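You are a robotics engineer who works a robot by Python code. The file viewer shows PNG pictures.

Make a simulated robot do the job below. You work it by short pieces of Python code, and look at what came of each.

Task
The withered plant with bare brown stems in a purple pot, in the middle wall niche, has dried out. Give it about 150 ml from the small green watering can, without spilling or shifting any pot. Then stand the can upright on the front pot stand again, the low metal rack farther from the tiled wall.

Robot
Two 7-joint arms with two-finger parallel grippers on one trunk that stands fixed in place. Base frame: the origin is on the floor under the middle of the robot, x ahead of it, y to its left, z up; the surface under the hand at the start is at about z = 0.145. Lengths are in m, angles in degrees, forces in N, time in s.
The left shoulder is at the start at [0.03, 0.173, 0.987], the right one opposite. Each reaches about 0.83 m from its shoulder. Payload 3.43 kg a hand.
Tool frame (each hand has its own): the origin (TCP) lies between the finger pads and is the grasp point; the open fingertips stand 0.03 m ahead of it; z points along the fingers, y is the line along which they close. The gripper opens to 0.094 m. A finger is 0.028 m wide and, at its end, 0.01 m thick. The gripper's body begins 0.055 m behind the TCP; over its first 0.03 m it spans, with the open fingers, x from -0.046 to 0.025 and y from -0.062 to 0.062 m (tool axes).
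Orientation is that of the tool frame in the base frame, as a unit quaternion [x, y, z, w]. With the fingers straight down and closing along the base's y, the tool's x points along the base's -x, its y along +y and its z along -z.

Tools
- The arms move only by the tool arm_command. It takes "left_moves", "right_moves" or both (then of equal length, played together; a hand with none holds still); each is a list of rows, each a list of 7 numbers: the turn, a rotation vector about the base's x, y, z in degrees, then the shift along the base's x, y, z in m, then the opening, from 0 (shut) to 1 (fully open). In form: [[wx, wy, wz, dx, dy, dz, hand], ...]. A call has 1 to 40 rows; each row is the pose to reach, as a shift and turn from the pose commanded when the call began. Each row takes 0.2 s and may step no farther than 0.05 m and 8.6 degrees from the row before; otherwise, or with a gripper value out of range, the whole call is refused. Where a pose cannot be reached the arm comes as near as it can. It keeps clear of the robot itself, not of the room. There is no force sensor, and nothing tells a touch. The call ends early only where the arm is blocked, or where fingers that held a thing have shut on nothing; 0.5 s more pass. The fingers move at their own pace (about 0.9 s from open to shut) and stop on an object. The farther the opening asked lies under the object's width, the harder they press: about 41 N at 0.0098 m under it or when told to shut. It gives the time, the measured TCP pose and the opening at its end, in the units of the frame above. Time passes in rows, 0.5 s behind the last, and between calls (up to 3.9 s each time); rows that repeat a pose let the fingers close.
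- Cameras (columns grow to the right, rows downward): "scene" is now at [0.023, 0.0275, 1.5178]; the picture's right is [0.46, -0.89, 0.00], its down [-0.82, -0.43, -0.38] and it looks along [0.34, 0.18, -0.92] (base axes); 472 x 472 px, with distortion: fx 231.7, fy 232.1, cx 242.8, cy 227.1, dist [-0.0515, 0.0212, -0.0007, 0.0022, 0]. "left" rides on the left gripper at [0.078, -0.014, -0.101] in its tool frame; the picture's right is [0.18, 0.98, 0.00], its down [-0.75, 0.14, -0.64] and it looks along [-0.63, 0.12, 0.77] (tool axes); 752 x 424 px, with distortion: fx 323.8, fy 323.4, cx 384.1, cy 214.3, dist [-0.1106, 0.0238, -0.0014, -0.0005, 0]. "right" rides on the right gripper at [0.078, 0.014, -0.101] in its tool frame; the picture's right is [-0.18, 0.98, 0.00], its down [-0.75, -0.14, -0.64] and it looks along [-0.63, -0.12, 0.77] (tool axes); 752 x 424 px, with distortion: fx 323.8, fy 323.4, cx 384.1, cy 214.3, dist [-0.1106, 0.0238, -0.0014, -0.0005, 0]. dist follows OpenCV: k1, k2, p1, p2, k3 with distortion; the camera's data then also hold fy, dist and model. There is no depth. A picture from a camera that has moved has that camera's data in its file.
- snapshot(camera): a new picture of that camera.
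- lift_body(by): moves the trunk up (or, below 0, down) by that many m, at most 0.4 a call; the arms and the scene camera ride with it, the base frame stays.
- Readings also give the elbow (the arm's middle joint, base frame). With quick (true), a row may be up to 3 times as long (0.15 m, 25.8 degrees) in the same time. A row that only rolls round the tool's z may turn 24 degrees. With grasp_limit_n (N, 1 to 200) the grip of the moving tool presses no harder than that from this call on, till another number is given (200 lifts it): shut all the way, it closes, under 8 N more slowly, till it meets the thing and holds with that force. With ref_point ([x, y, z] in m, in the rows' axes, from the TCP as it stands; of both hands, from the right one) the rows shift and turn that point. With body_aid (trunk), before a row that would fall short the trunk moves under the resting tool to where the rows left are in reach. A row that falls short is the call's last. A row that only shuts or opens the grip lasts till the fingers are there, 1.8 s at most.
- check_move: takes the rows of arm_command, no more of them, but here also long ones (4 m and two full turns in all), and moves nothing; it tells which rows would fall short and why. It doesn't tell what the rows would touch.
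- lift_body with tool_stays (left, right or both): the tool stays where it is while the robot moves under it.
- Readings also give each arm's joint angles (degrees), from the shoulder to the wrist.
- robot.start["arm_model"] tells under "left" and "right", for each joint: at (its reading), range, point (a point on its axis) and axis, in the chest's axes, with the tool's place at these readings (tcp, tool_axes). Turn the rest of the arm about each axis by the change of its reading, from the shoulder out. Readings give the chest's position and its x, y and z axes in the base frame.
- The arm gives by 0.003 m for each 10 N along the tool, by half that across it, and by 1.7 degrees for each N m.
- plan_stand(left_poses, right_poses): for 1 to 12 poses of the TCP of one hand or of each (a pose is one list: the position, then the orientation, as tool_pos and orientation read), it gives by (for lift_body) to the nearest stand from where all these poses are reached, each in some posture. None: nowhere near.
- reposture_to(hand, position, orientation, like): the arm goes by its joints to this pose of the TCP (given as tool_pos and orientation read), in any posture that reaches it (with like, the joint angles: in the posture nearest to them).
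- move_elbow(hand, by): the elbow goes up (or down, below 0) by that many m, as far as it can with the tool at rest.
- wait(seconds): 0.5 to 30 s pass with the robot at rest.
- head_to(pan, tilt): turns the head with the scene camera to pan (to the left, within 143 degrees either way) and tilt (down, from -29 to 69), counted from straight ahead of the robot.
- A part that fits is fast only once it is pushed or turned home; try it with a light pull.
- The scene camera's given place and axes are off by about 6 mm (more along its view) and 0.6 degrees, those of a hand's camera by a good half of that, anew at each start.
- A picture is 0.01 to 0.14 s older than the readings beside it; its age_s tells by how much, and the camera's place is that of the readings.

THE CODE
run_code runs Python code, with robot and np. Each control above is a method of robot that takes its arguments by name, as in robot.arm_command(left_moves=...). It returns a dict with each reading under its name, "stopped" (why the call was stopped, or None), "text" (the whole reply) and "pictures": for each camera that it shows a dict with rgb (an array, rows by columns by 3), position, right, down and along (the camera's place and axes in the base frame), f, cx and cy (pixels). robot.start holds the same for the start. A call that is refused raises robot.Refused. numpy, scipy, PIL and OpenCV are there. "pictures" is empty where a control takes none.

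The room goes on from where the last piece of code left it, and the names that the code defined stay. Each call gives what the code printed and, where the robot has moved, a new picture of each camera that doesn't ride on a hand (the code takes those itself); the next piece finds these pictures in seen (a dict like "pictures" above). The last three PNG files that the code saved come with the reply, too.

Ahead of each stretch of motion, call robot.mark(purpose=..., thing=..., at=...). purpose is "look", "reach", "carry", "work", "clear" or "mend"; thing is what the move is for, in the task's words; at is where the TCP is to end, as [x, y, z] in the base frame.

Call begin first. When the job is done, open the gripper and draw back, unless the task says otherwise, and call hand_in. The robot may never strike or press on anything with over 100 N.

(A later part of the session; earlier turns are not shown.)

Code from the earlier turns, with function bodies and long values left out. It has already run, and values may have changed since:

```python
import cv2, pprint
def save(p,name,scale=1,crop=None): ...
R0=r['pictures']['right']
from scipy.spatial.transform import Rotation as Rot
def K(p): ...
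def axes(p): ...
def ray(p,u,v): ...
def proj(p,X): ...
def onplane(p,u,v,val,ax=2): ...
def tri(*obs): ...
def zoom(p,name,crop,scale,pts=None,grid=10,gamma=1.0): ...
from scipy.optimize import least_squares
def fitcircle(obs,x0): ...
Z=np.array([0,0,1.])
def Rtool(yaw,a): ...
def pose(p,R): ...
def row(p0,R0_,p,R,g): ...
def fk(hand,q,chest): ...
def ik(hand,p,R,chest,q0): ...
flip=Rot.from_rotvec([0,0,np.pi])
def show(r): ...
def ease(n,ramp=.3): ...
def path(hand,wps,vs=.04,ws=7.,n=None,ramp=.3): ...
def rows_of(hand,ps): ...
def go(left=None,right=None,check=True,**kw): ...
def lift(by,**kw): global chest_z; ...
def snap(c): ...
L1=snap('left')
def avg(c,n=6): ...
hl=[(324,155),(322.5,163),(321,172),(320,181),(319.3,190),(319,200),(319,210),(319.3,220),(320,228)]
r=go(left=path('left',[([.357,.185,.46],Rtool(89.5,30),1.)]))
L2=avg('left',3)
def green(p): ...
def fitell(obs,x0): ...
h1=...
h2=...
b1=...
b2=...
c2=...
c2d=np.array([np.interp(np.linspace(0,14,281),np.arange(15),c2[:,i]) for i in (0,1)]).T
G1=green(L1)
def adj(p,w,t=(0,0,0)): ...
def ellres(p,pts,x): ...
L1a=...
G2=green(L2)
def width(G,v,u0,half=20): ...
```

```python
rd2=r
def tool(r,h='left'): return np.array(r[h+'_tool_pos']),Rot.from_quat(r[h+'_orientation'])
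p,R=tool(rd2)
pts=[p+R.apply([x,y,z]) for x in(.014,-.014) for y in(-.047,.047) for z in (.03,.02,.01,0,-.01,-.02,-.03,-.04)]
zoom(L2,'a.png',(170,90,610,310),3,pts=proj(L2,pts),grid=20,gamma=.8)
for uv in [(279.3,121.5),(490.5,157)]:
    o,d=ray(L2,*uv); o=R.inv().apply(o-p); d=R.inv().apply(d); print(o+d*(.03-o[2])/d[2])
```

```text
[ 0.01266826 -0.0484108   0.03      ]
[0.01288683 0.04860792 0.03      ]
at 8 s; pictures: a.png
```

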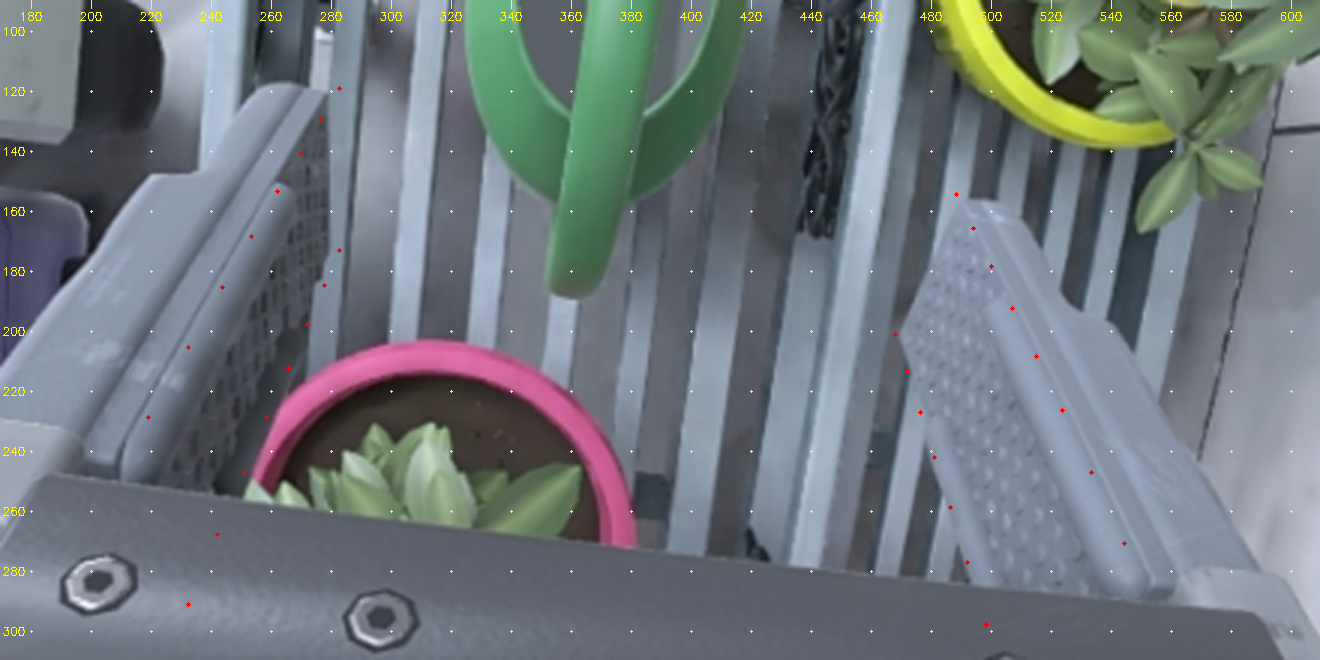

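```python
robot.mark(purpose='reach',thing='small green watering can',at=[.3545,.234,.335])
r=go(left=path('left',[([.3545,.234,.335],Rtool(90.3,30),.6)],vs=.025)); show(r); rd3=r
L3=avg('left',3); save(L3,'a.png',2); print({a:b for a,b in L3.items() if a!='rgb'})
```

```text
stopped None
clock 9.8
left_tool_pos [0.3538, 0.2339, 0.336]
left_orientation [0.683, 0.682, 0.183, -0.184]
left_grip_width 0.0561
left_joint angles [3.6, 100.4, -13.5, 83.0, -96.2, 37.1, 6.4]
left_elbow [0.3381, 0.1692, 0.811]
right_tool_pos [0.5222, -0.0643, 1.062]
right_orientation [-0.001, 1.0, 0.0, 0.0]
right_grip_width 0.0939
right_joint angles [-25.7, 46.8, -4.0, 29.2, -16.7, 111.2, 17.7]
right_elbow [0.2661, -0.1366, 1.1269]
left joints allow a turn about the tool's z of [180.0, -200.0]
trunk travel left (down, up) [-0.024, 0.386]
chest position [-0.0001, 0.0, 0.9061]
head pan, tilt [27.5, 67.6]
{'position': array([0.3397, 0.2509, 0.4626]), 'right': array([0.9833, 0.159 , 0.0887]), 'down': array([ 0.1414, -0.9738,  0.1781]), 'along': array([ 0.1146, -0.1626, -0.98  ]), 'f': 323.8, 'cx': 384.1, 'cy': 214.3, 'fy': 323.4, 'dist': array([-0.1106,  0.0238, -0.0014, -0.0005,  0.    ]), 'model': 'radial', 'age_s': 0.025}
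at 10 s; pictures: scene, a.png
```

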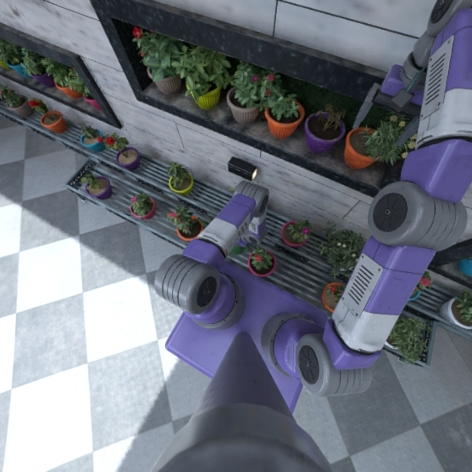

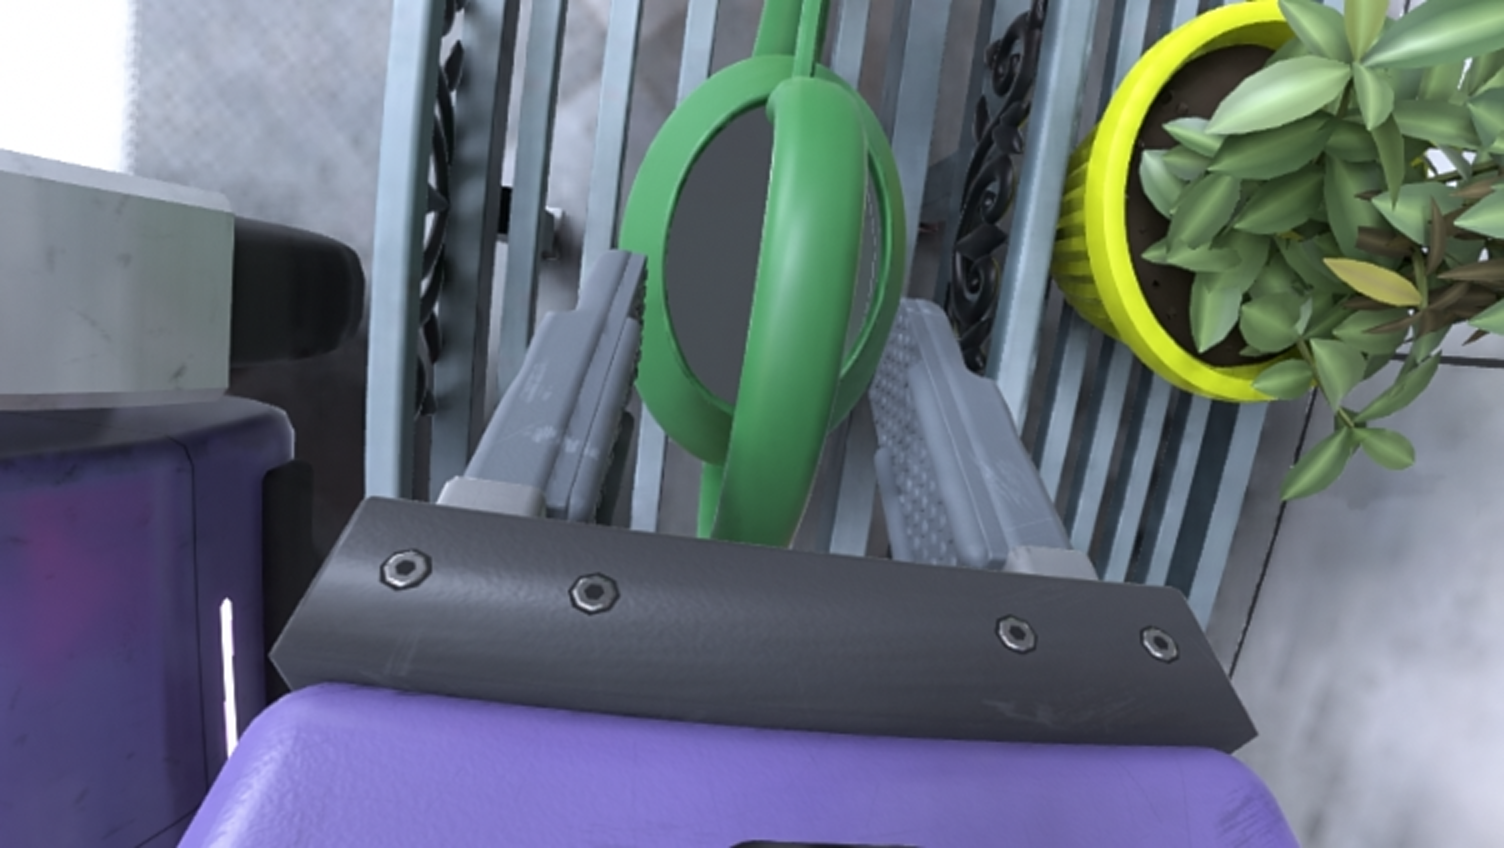

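```python
zoom(L3,'a.png',(295,15,465,150),7,gamma=.8)
zoom(L3,'b.png',(295,140,465,280),7,gamma=.8)
G3=green(L3)
for u,v in [(408,90),(407,105),(405,120),(404,135),(402,150),(400,165),(386,225),(383,240)]:
    a,b=width(G3,v,u,27); A=onplane(L3,a,v,.34);B=onplane(L3,b,v,.34); print('L3',round(a,1),round(b,1),((A+B)/2).round(4),round(B[0]-A[0],4))
for u,v in c2[1:9]:
    a,b=width(G2,int(v),int(u),15); A=onplane(L2,a,v,.34);B=onplane(L2,b,v,.34); print('L2',((A+B)/2).round(4),round(B[0]-A[0],4))
```

```text
L3 385.3 431.9 [0.3557 0.278  0.34  ] 0.0171
L3 382.9 431.2 [0.356  0.2725 0.34  ] 0.0178
L3 380.2 430.1 [0.3562 0.267  0.34  ] 0.0185
L3 394.6 427.9 [0.3594 0.2619 0.34  ] 0.0124
L3 376.0 425.7 [0.3565 0.2558 0.34  ] 0.0186
L3 374.2 422.9 [0.3565 0.2501 0.34  ] 0.0183
L3 348.9 409.4 [0.3529 0.2261 0.34  ] 0.0234
L3 267.3 404.8 [0.3374 0.2178 0.34  ] 0.0529
L2 [0.3551 0.2798 0.34  ] 0.0172
L2 [0.3552 0.2725 0.34  ] 0.0183
L2 [0.3554 0.2652 0.34  ] 0.0188
L2 [0.3555 0.2579 0.34  ] 0.0189
L2 [0.3556 0.2506 0.34  ] 0.0188
L2 [0.3555 0.2432 0.34  ] 0.0184
L2 [0.3555 0.2358 0.34  ] 0.0185
L2 [0.3552 0.2283 0.34  ] 0.0178
at 10 s; pictures: a.png, b.png
```

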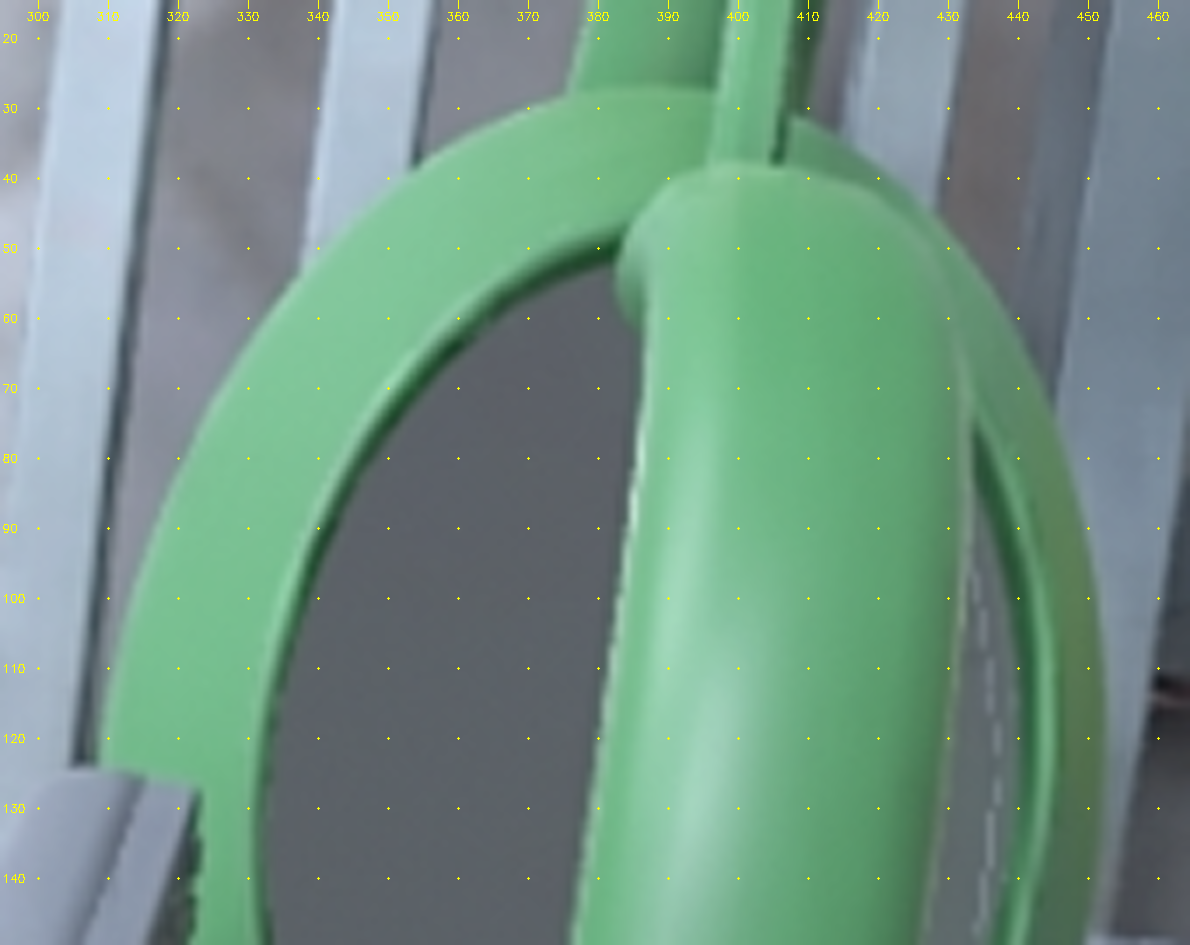

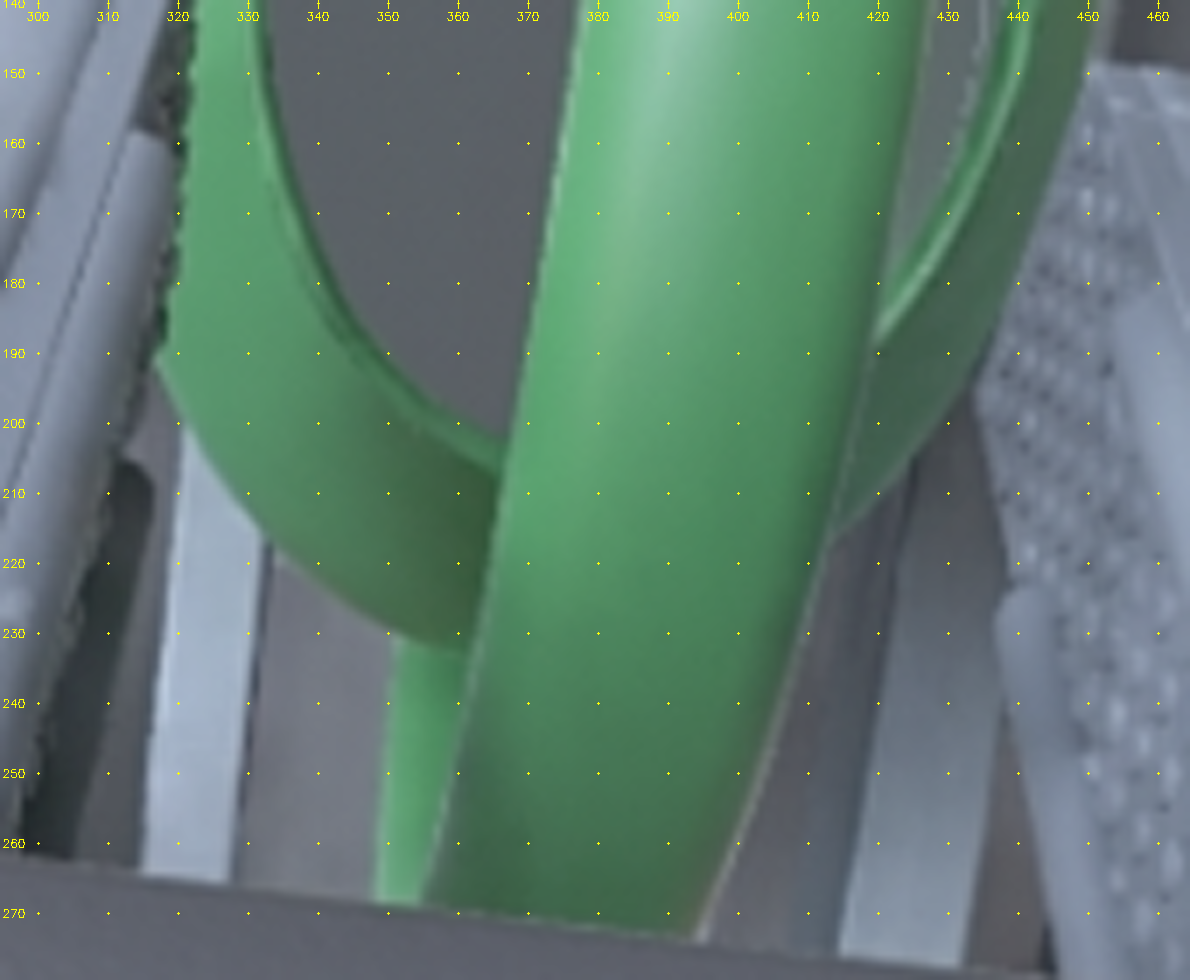

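```python
robot.mark(purpose='reach',thing='small green watering can',at=[.356,.234,.335])
Rg=Rtool(90.3,30); pg=np.array([.3562,.234,.335])
r=go(left=[(pg,Rg,.4),(pg,Rg,0.)]); show(r); rd4=r
L4=avg('left',3); save(L4,'a.png',2)
```

```text
stopped None
clock 10.5
left_tool_pos [0.3561, 0.2357, 0.3357]
left_orientation [0.684, 0.682, 0.182, -0.185]
left_grip_width 0.022
left_joint angles [3.6, 100.4, -13.3, 82.5, -95.5, 37.3, 5.4]
left_elbow [0.3375, 0.1688, 0.8096]
right_tool_pos [0.5222, -0.0643, 1.062]
right_orientation [-0.001, 1.0, 0.0, 0.0]
right_grip_width 0.0939
right_joint angles [-25.7, 46.8, -4.0, 29.2, -16.7, 111.2, 17.7]
right_elbow [0.2661, -0.1366, 1.1269]
left joints allow a turn about the tool's z of [170.0, -200.0]
trunk travel left (down, up) [-0.024, 0.386]
chest position [-0.0001, 0.0, 0.9061]
head pan, tilt [27.5, 67.6]
at 11 s; pictures: scene, a.png
```

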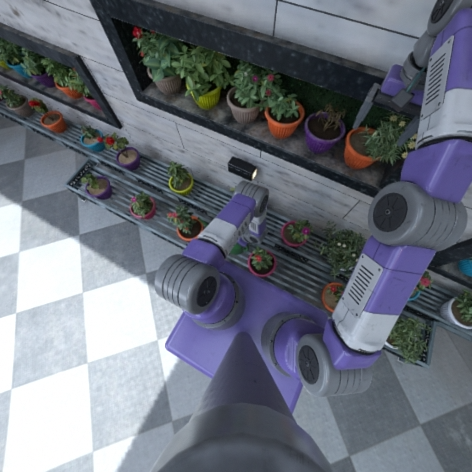

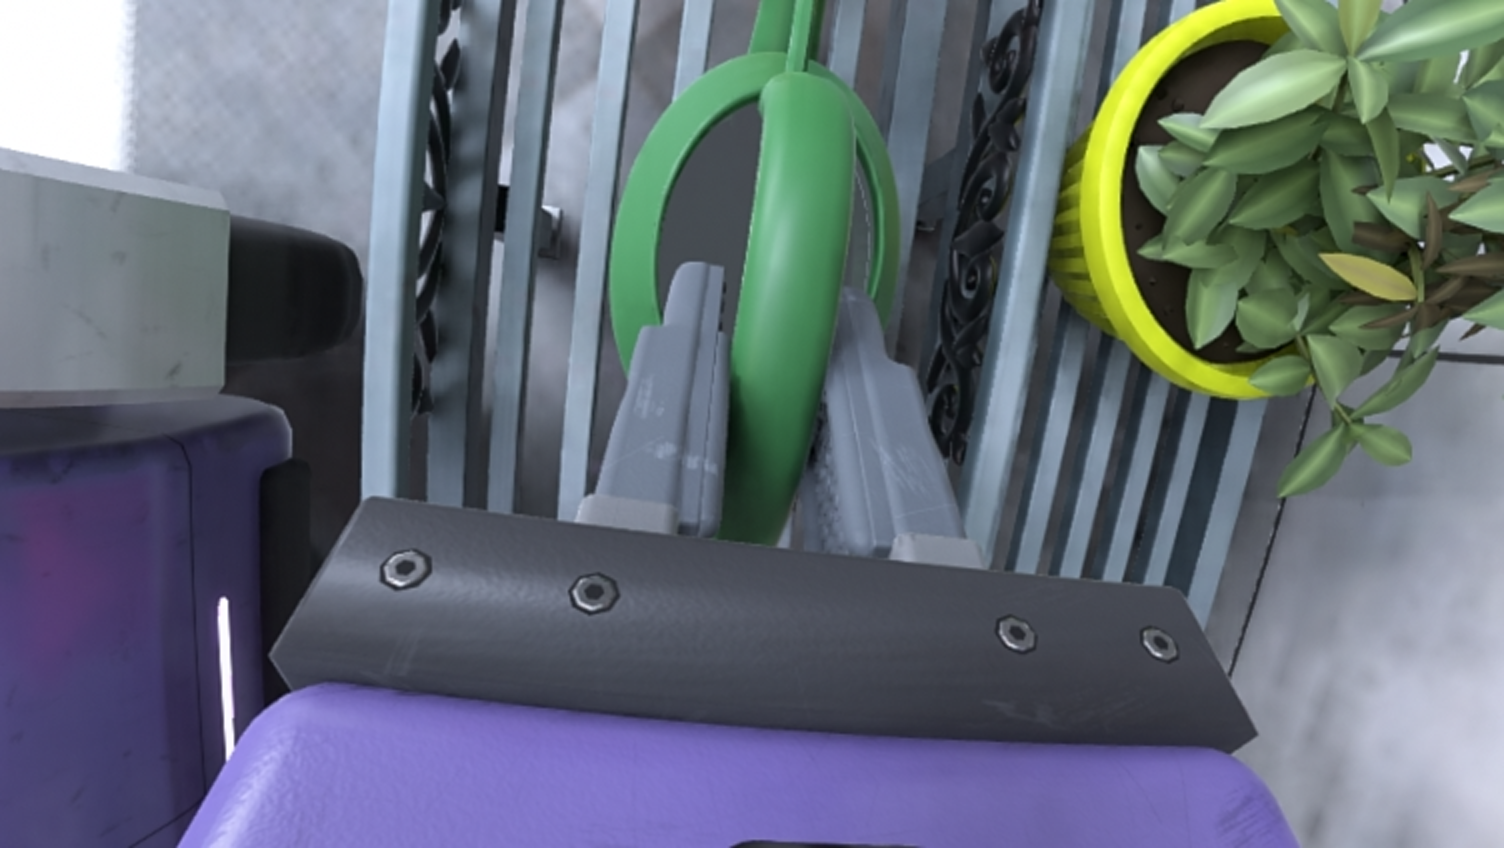

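```python
robot.mark(purpose='carry',thing='small green watering can',at=[.372,.21,.62])
ps=path('left',[([.366,.222,.42],Rg,0.),([.372,.21,.62],Rg,0.)],vs=.028,ramp=.4)
r=go(left=ps); show(r); rd5=r
L5=avg('left',3); save(L5,'a.png',2); S5=avg('scene',3); zoom(S5,'b.png',(140,130,320,290),6,gamma=.8)
```

```text
stopped None
clock 13.8
left_tool_pos [0.3715, 0.2108, 0.6207]
left_orientation [0.684, 0.683, 0.179, -0.181]
left_grip_width 0.022
left_joint angles [-8.8, 52.2, -5.5, 121.9, -78.2, 46.2, -9.1]
left_elbow [0.3014, 0.1947, 1.0784]
right_tool_pos [0.5225, -0.064, 1.0618]
right_orientation [-0.001, 1.0, 0.0, 0.0]
right_grip_width 0.0939
right_joint angles [-25.8, 47.0, -4.0, 28.8, -16.7, 111.5, 17.7]
right_elbow [0.2639, -0.1398, 1.1268]
left joints allow a turn about the tool's z of [160.0, -300.0]
trunk travel left (down, up) [-0.024, 0.386]
chest position [0.0005, 0.0003, 0.9067]
head pan, tilt [27.5, 67.6]
at 14 s; pictures: scene, a.png, b.png
```

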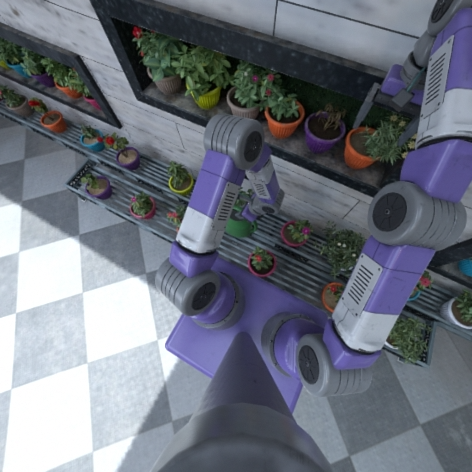

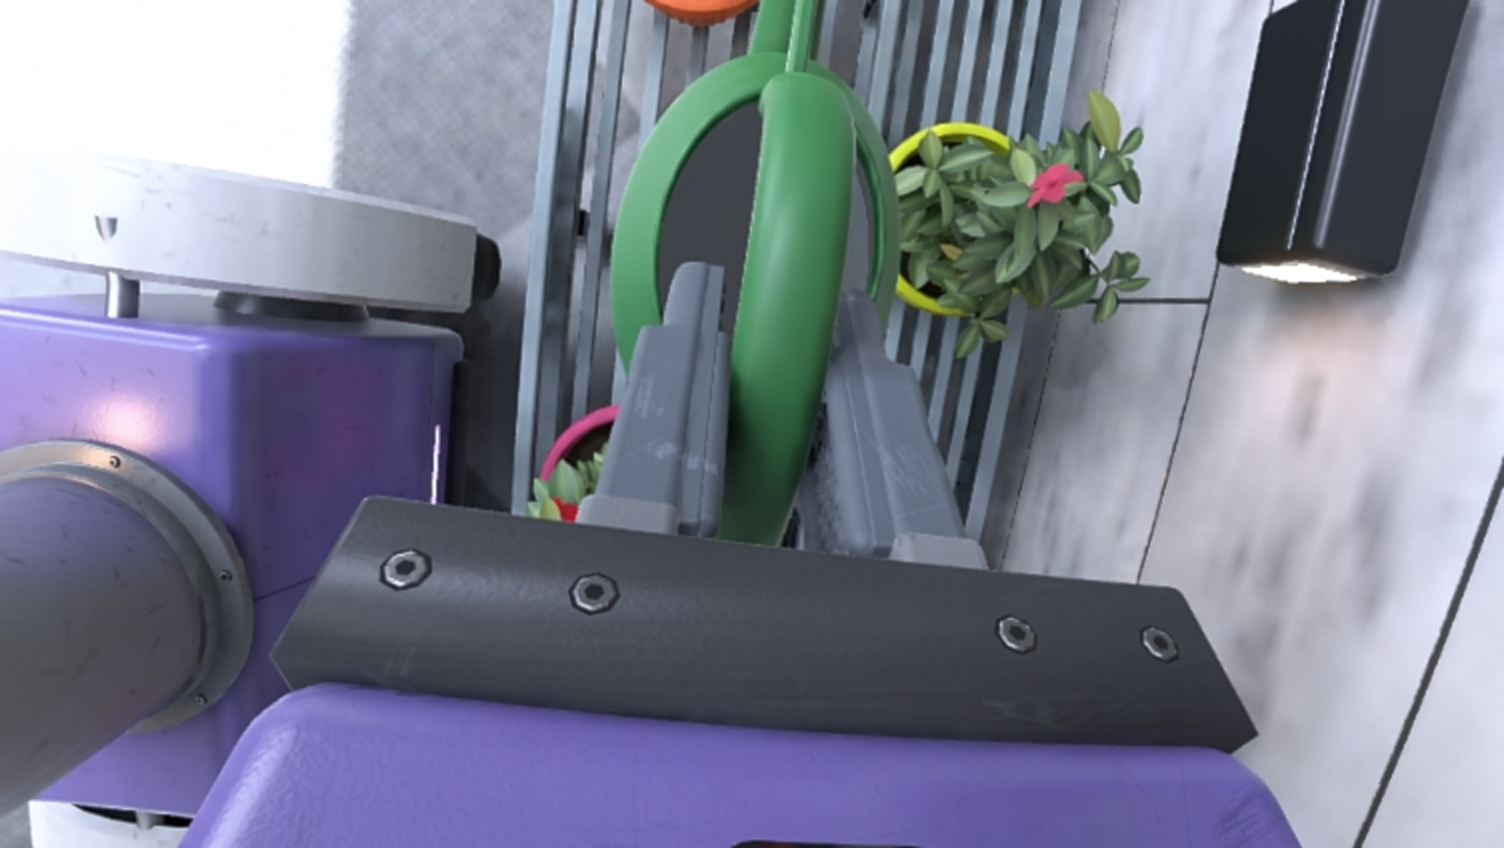

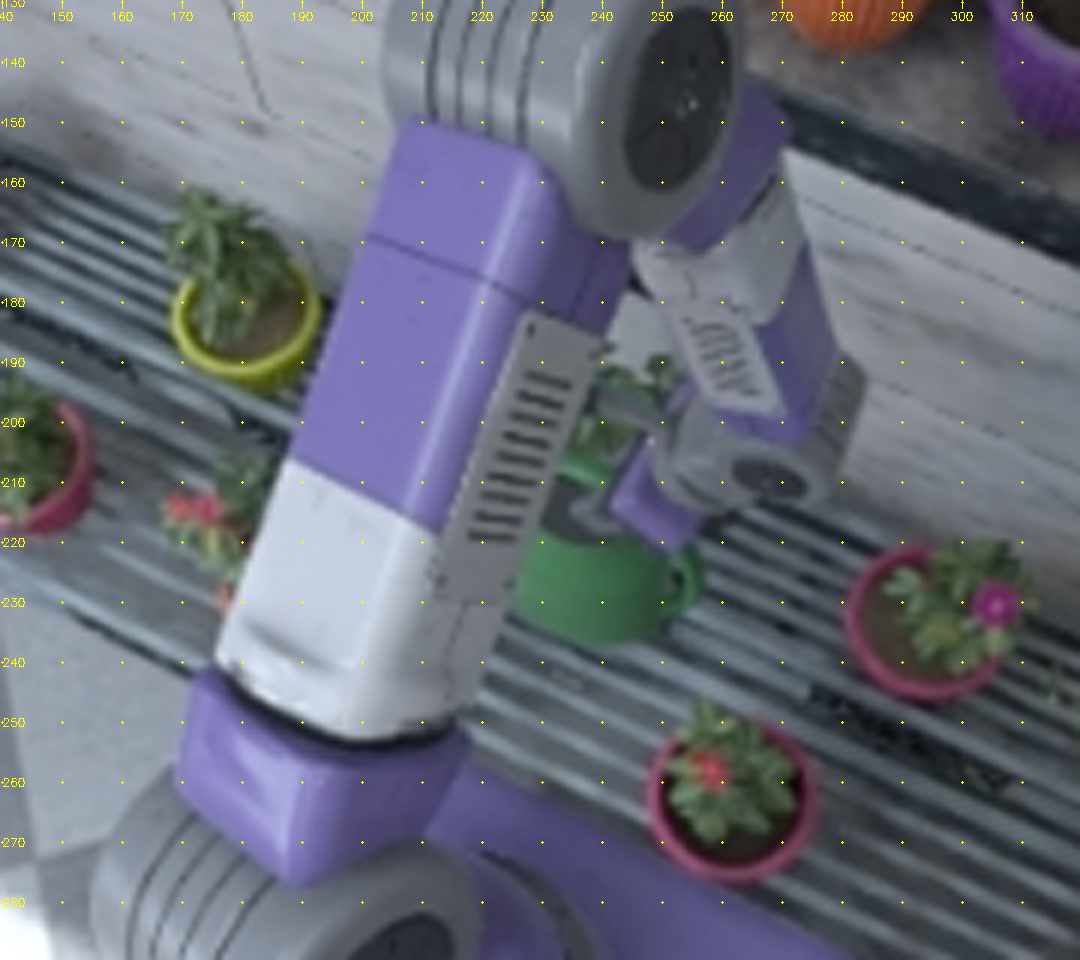

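```python
p4,R4=tool(rd4)
# can frame: origin at base centre, x toward the spout
Rc0=Rot.from_euler('z',90.3,degrees=True); pc0=np.array([.3558,.270,.145])
Rtc=R4.inv()*Rc0; ptc=R4.inv().apply(pc0-p4)
def canpose(p,R): return p+R.apply(ptc),R*Rtc
print(onplane(L1a,333.7,36.3,.335))
tipc=np.array([.2,0,.19])
def tcp_for(tip,yaw,tilt):
    R=Rot.from_euler('ZY',[yaw,tilt],degrees=True)*Rtc.inv(); return np.array(tip)-R.apply(ptc+Rtc.apply(tipc)),R
th=np.linspace(0,2*np.pi,40)
canpts=np.r_[np.c_[.072*np.cos(th),.05*np.sin(th),0*th],np.c_[.072*np.cos(th),.05*np.sin(th),0*th+.085],np.c_[.045*np.cos(th),.031*np.sin(th),0*th+.132],np.linspace([.07,0,.03],tipc,20)]
potpts=np.c_[.741+.07*np.cos(th),.065+.07*np.sin(th),0*th+.805]
def vcam(p,R,sg=1):
    q=dict(R0); q['position']=p+R.apply([.078,.014*sg,-.101]); q['right']=R.apply([-.184*sg,.983,0]); q['down']=R.apply([-.7536,-.1412*sg,-.642]); q['along']=R.apply([-.6312,-.1177*sg,.7667]); return q
Robs=Rtool(50,44)*flip; pobs=np.array([.555,-.095,.965])
vc=vcam(pobs,Robs); print(vc['position'])
pp,Rp=tcp_for([.705,.08,.85],-20,32); c,Rc=canpose(pp,Rp); print('pour',pp)
zoom(R0,'a.png',(0,0,752,424),2,pts=proj(vc,np.r_[c+Rc.apply(canpts),potpts]),grid=0)
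pq,Rq=tcp_for([.615,.113,.885],-20,3); c,Rc=canpose(pq,Rq); print('pre',pq)
zoom(R0,'b.png',(0,0,752,424),2,pts=proj(vc,np.r_[c+Rc.apply(canpts),potpts]),grid=0)
for up in (.18,.24):
    U=Z*up; pe,Re=tcp_for([.705,.08,.85],-20,45)
    print(robot.check_move(left_moves=rows_of('left',[(pq-U,Rq,0),(pp-U,Rp,0),(pe-U,Re,0)]),right_moves=rows_of('right',[(pobs-U,Robs,1)]*3))['text'])
```

```text
[0.3581191  0.46999195 0.335     ]
[ 0.46311123 -0.18272864  0.98346997]
pour [0.51859178 0.14771891 0.9747543 ]
pre [0.39512397 0.1929002  0.89796141]
every row is in reach
every row is in reach
at 14 s; pictures: scene, a.png, b.png
```

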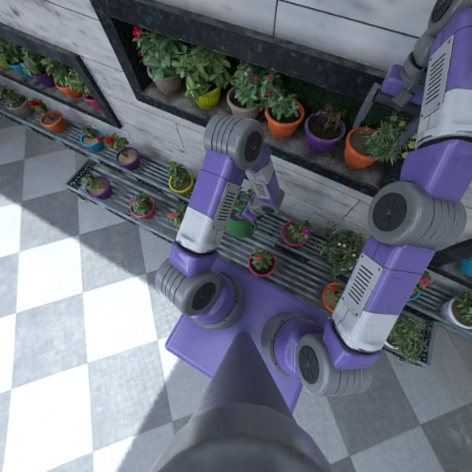

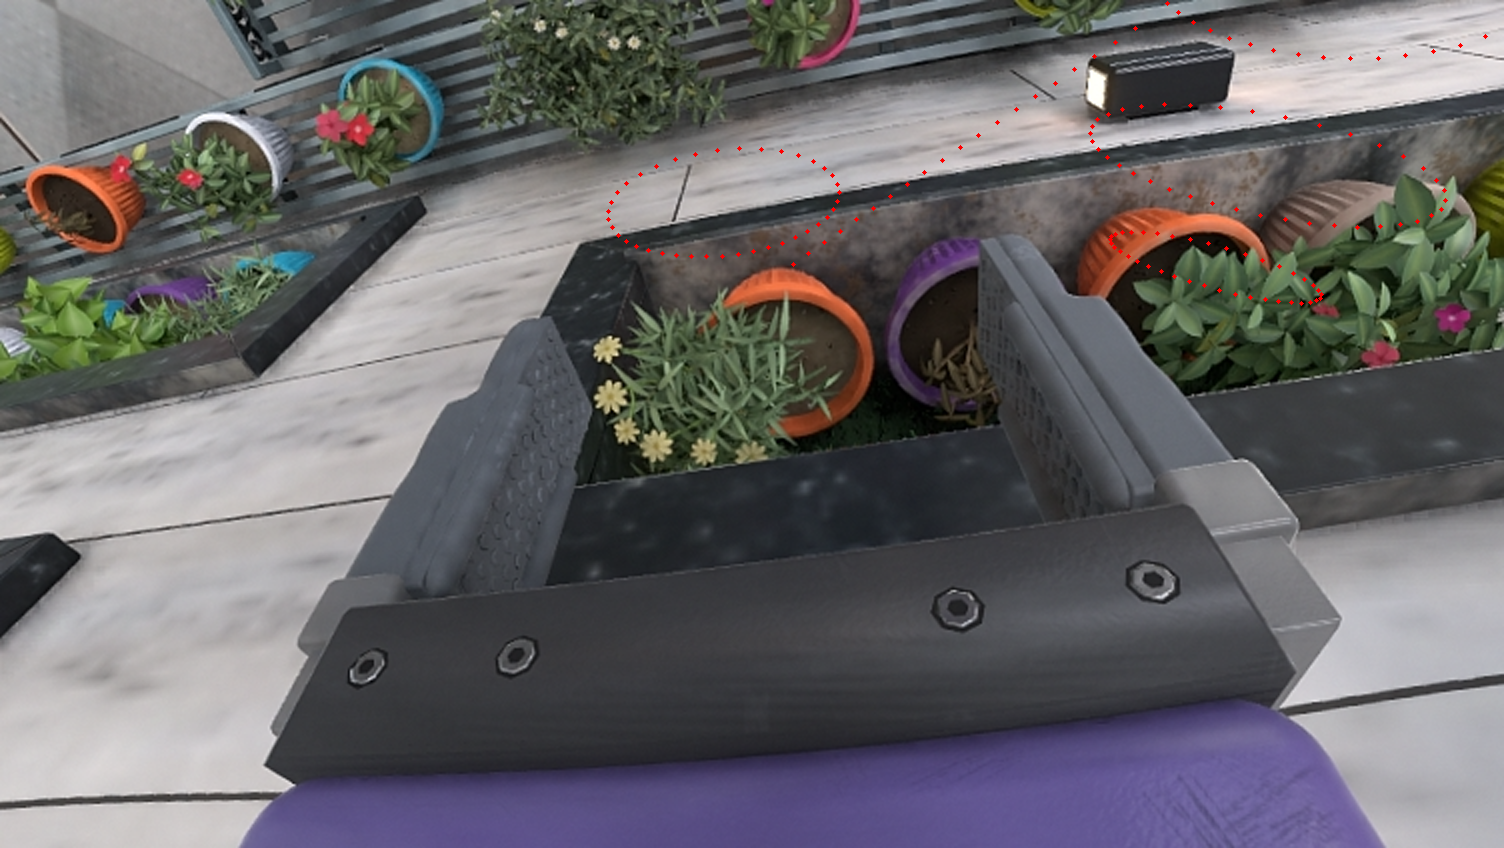

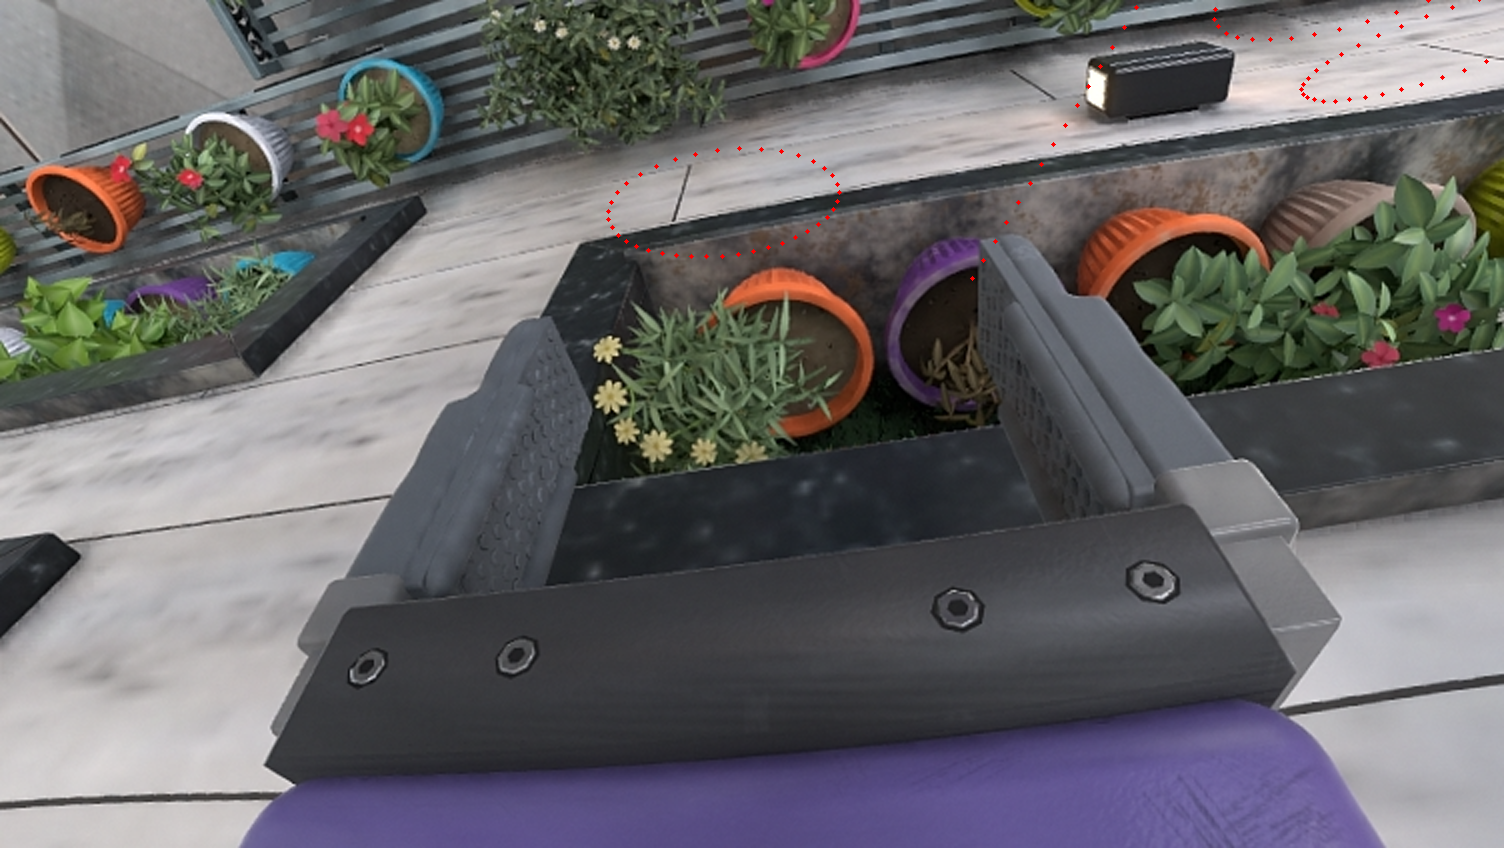

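```python
def tryobs(cam,az,a,name):
    R=Rtool(az,a)*flip; p=np.array(cam)-R.apply([.078,.014,-.101]); vc=vcam(p,R)
    im=R0['rgb'].copy()
    for (P,RR_),col in (((pp,Rp),(255,0,0)),(tcp_for([.69,.085,.875],-20,8),(0,0,255))):
        c,Rc=canpose(P,RR_)
        for u,v in proj(vc,np.r_[c+Rc.apply(canpts),potpts]): cv2.circle(im,(int(u),int(v)),1,col,-1)
    print(name,p); return im,p,R
ims=[tryobs([.47,-.18,.95],58,40,'1')[0],tryobs([.48,-.18,.94],60,44,'2')[0],tryobs([.47,-.17,.96],58,36,'3')[0]]
save(np.vstack([i[:300] for i in ims]),'a.png',1.5)
```

```text
1 [ 0.54793931 -0.08169016  0.92276694]
2 [ 0.55525886 -0.07764784  0.92153003]
3 [ 0.54677169 -0.07355873  0.92413653]
at 14 s; pictures: a.png
```

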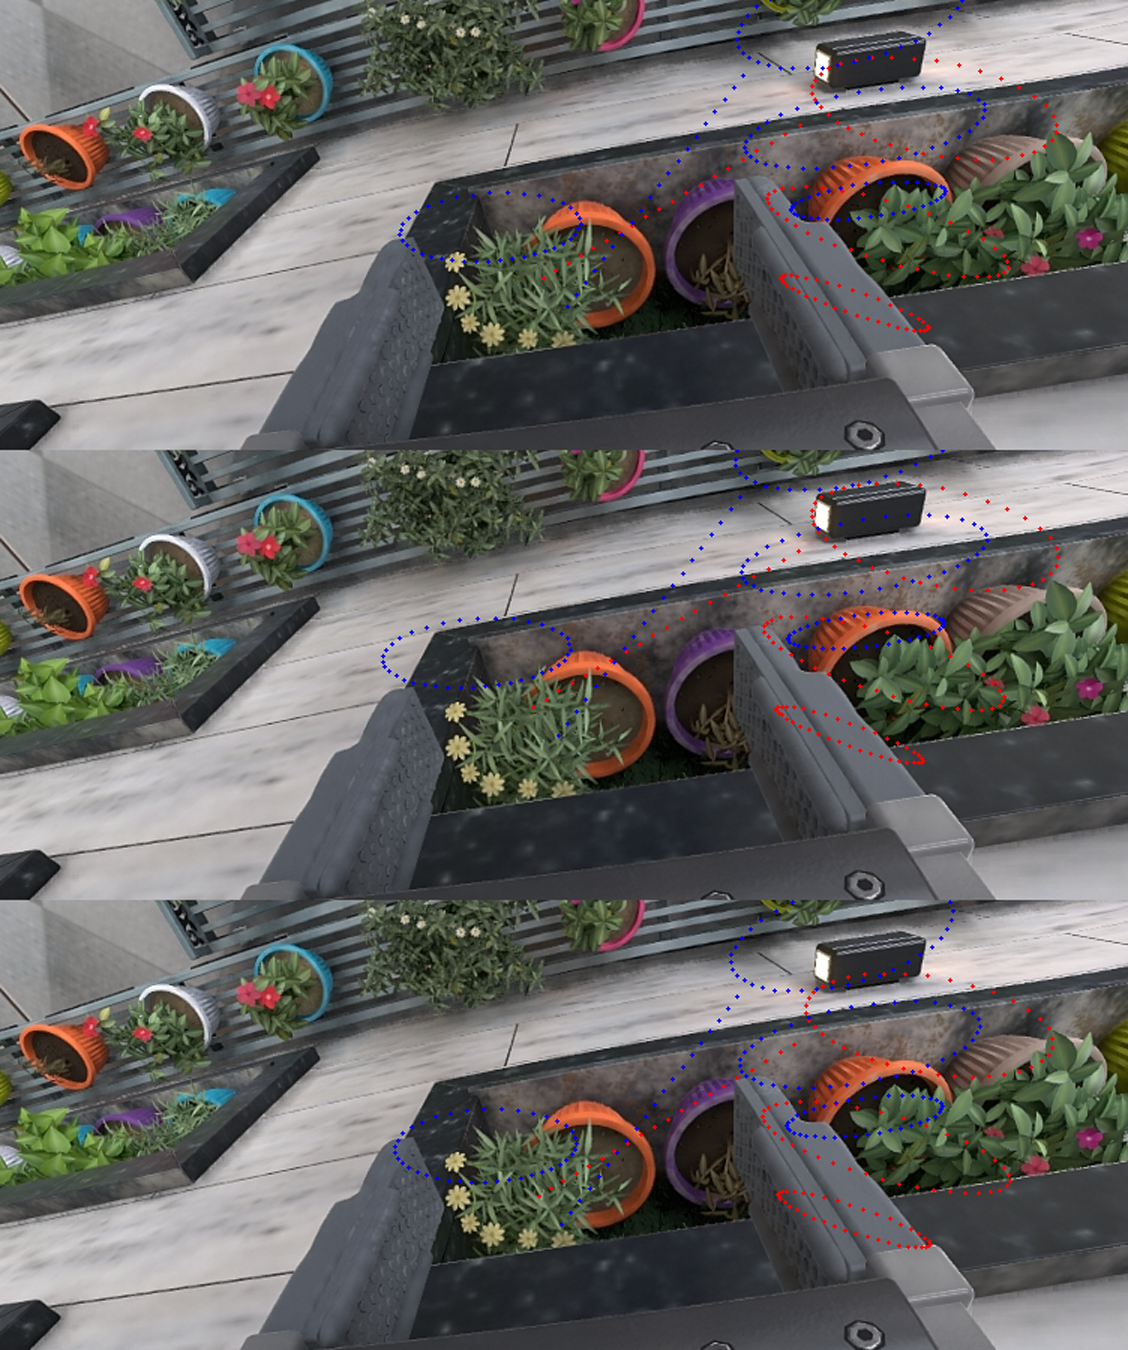

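```python
robot.mark(purpose='carry',thing='small green watering can',at=[.372,.21,.80])
r=lift(.18); show(r)
_,pobs,Robs=tryobs([.457,-.175,.955],56,38,'obs')
robot.mark(purpose='look',thing='withered plant in the purple pot',at=[float(v) for v in pobs])
r=go(right=path('right',[(pobs,Robs,1.)])); show(r)
R6=avg('right',3); S6=avg('scene',3); L6=snap('left')
save(R6['rgb'][::-1,::-1].copy(),'a.png',2); save(S6,'b.png',2.5)
print(np.abs(green(L6)-green(L5))[20:130,300:460].mean())
```

```text
stopped None
clock 16.6
left_tool_pos [0.3725, 0.2118, 0.7991]
left_orientation [0.683, 0.683, 0.183, -0.184]
left_grip_width 0.022
left_joint angles [-7.9, 52.8, -4.4, 121.5, -78.9, 47.5, -8.5]
left_elbow [0.3041, 0.1963, 1.2564]
right_tool_pos [0.5217, -0.0641, 1.2412]
right_orientation [-0.001, 1.0, 0.0, -0.001]
right_grip_width 0.0939
right_joint angles [-25.6, 46.7, -3.6, 29.5, -16.9, 111.1, 17.9]
right_elbow [0.266, -0.1372, 1.309]
trunk travel left (down, up) [-0.204, 0.206]
chest position [0.0014, -0.0001, 1.0873]
head pan, tilt [27.5, 67.6]
obs [ 0.53774885 -0.08032098  0.92343251]
stopped None
clock 19.6
left_tool_pos [0.3728, 0.212, 0.8013]
left_orientation [0.683, 0.683, 0.183, -0.184]
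left_grip_width 0.022
left_joint angles [-7.9, 52.7, -4.4, 121.6, -78.9, 47.5, -8.5]
left_elbow [0.3041, 0.1963, 1.2564]
right_tool_pos [0.5378, -0.0778, 0.9227]
right_orientation [-0.443, 0.836, 0.154, 0.286]
right_grip_width 0.0939
right_joint angles [20.2, 43.1, 25.2, 104.2, -12.5, 16.1, -52.4]
right_elbow [0.2645, -0.3088, 1.2623]
right joints allow a turn about the tool's z of [290.0, -160.0]
trunk travel left (down, up) [-0.204, 0.206]
chest position [0.0013, -0.0002, 1.0874]
head pan, tilt [27.5, 67.6]
0.03407533209061256
at 20 s; pictures: scene, a.png, b.png
```

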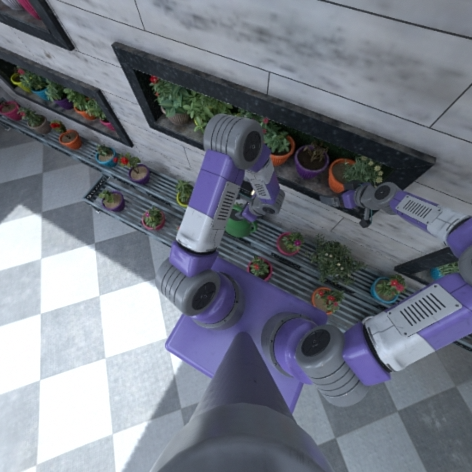

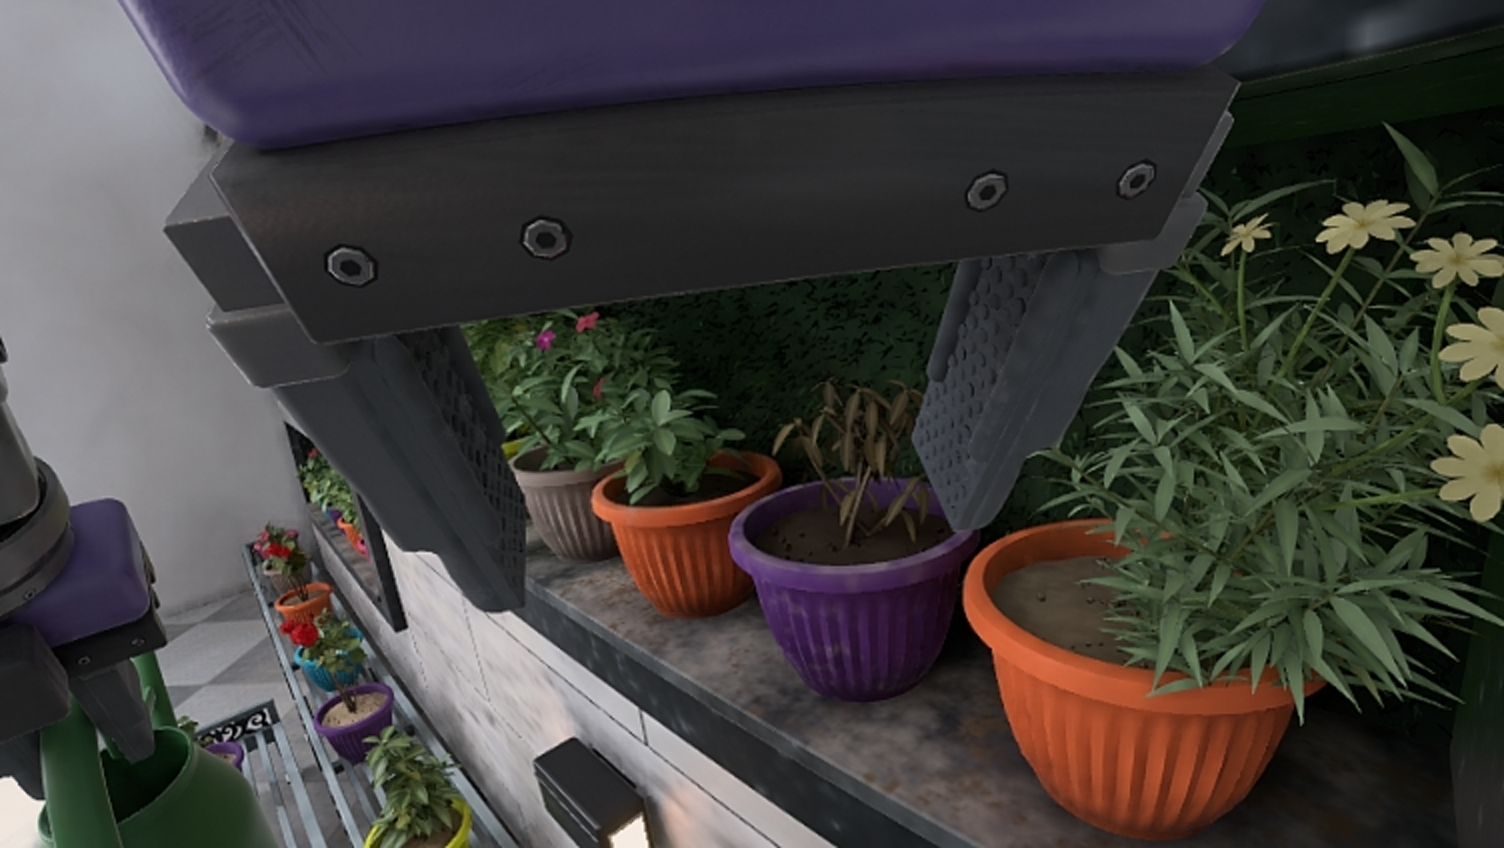

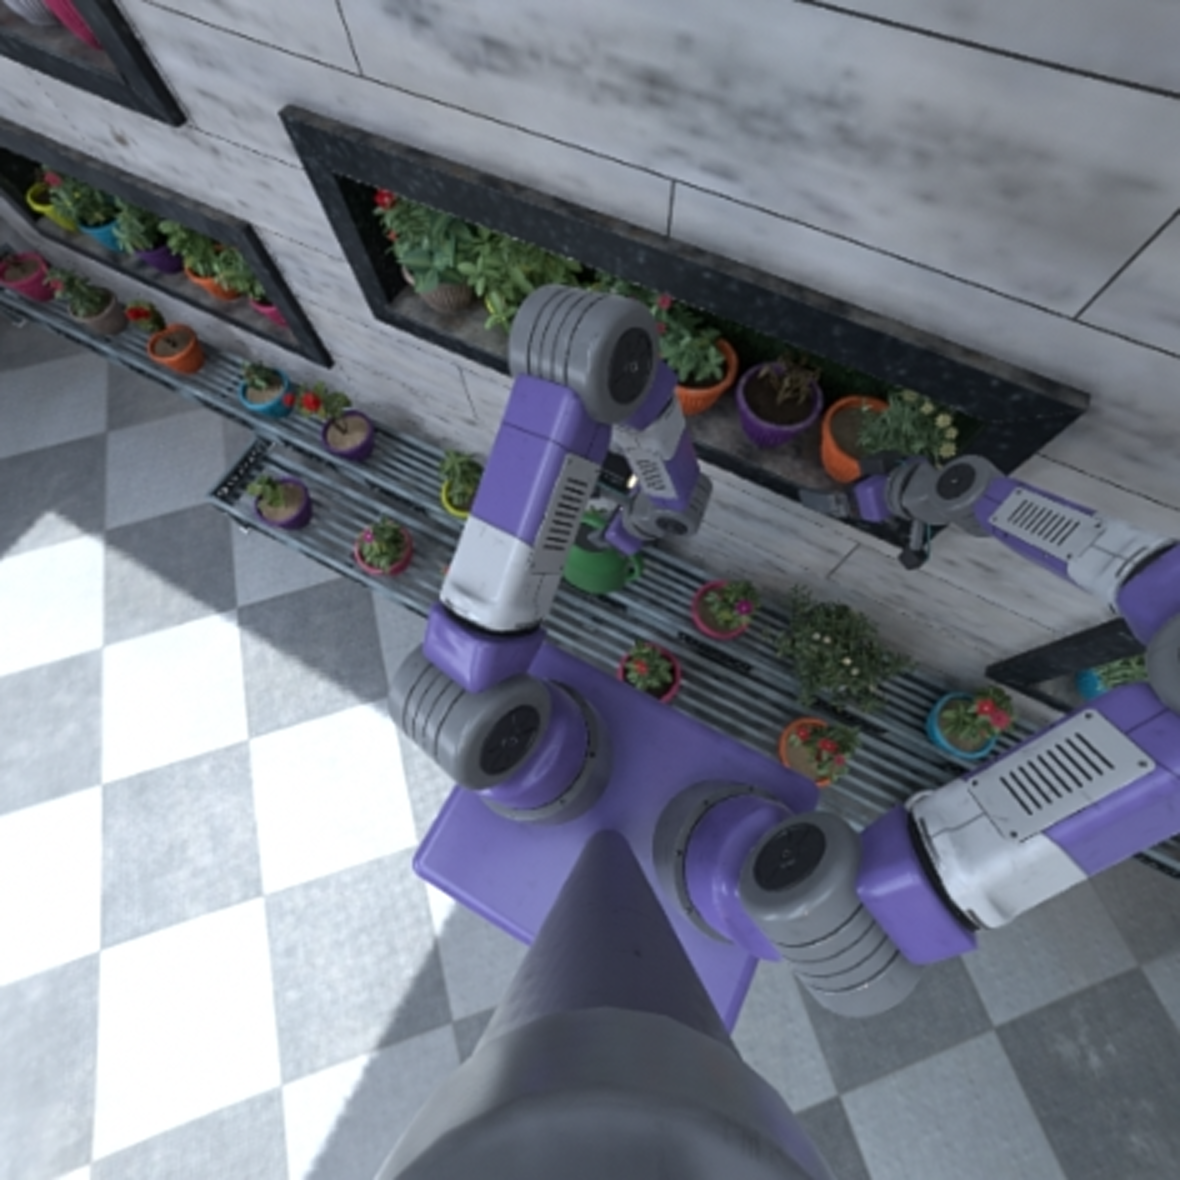

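```python
def up180(p):
    q=dict(p); H,W=p['rgb'].shape[:2]; q['rgb']=p['rgb'][::-1,::-1].copy(); q['right']=-np.array(p['right']); q['down']=-np.array(p['down'])
    q['cx']=W-1-p['cx']; q['cy']=H-1-p['cy']; q['dist']=np.array(p['dist'])*[1,1,-1,-1,1]; return q
R6u=up180(R6)
pq,Rq=tcp_for([.64,.108,.895],-20,3)
Rm=Rot.from_euler('z',5,degrees=True)*Rtc.inv()
robot.mark(purpose='carry',thing='small green watering can',at=[float(v) for v in pq])
ps=path('left',[([.39,.2,.885],Rm,0.),(pq,Rq,0.)],vs=.025,ws=6,ramp=.3); print(len(ps))
r=go(left=ps); show(r); rd7=r
R7=up180(avg('right',3)); S7=avg('scene',3); L7=avg('left',3)
zoom(R7,'a.png',(0,0,752,424),2,grid=0,gamma=.7); save(S7,'b.png',2.5); save(L7,'c.png',2)
```

```text
24
stopped None
clock 25.3
left_tool_pos [0.4202, 0.1889, 0.9088]
left_orientation [0.956, -0.174, 0.233, 0.039]
left_grip_width 0.022
left_joint angles [2.5, 23.5, -6.6, 134.8, -149.4, 5.6, -64.3]
left_elbow [0.1886, 0.2774, 1.3498]
right_tool_pos [0.5373, -0.0794, 0.9221]
right_orientation [-0.443, 0.836, 0.155, 0.285]
right_grip_width 0.0939
right_joint angles [20.2, 43.1, 25.1, 104.4, -12.4, 15.9, -52.3]
right_elbow [0.2615, -0.3114, 1.264]
left joints allow a turn about the tool's z of [120.0, -300.0]
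trunk travel left (down, up) [-0.204, 0.206]
chest position [0.0008, -0.0006, 1.0876]
head pan, tilt [27.5, 67.6]
at 25 s; pictures: scene, a.png, b.png, c.png
```

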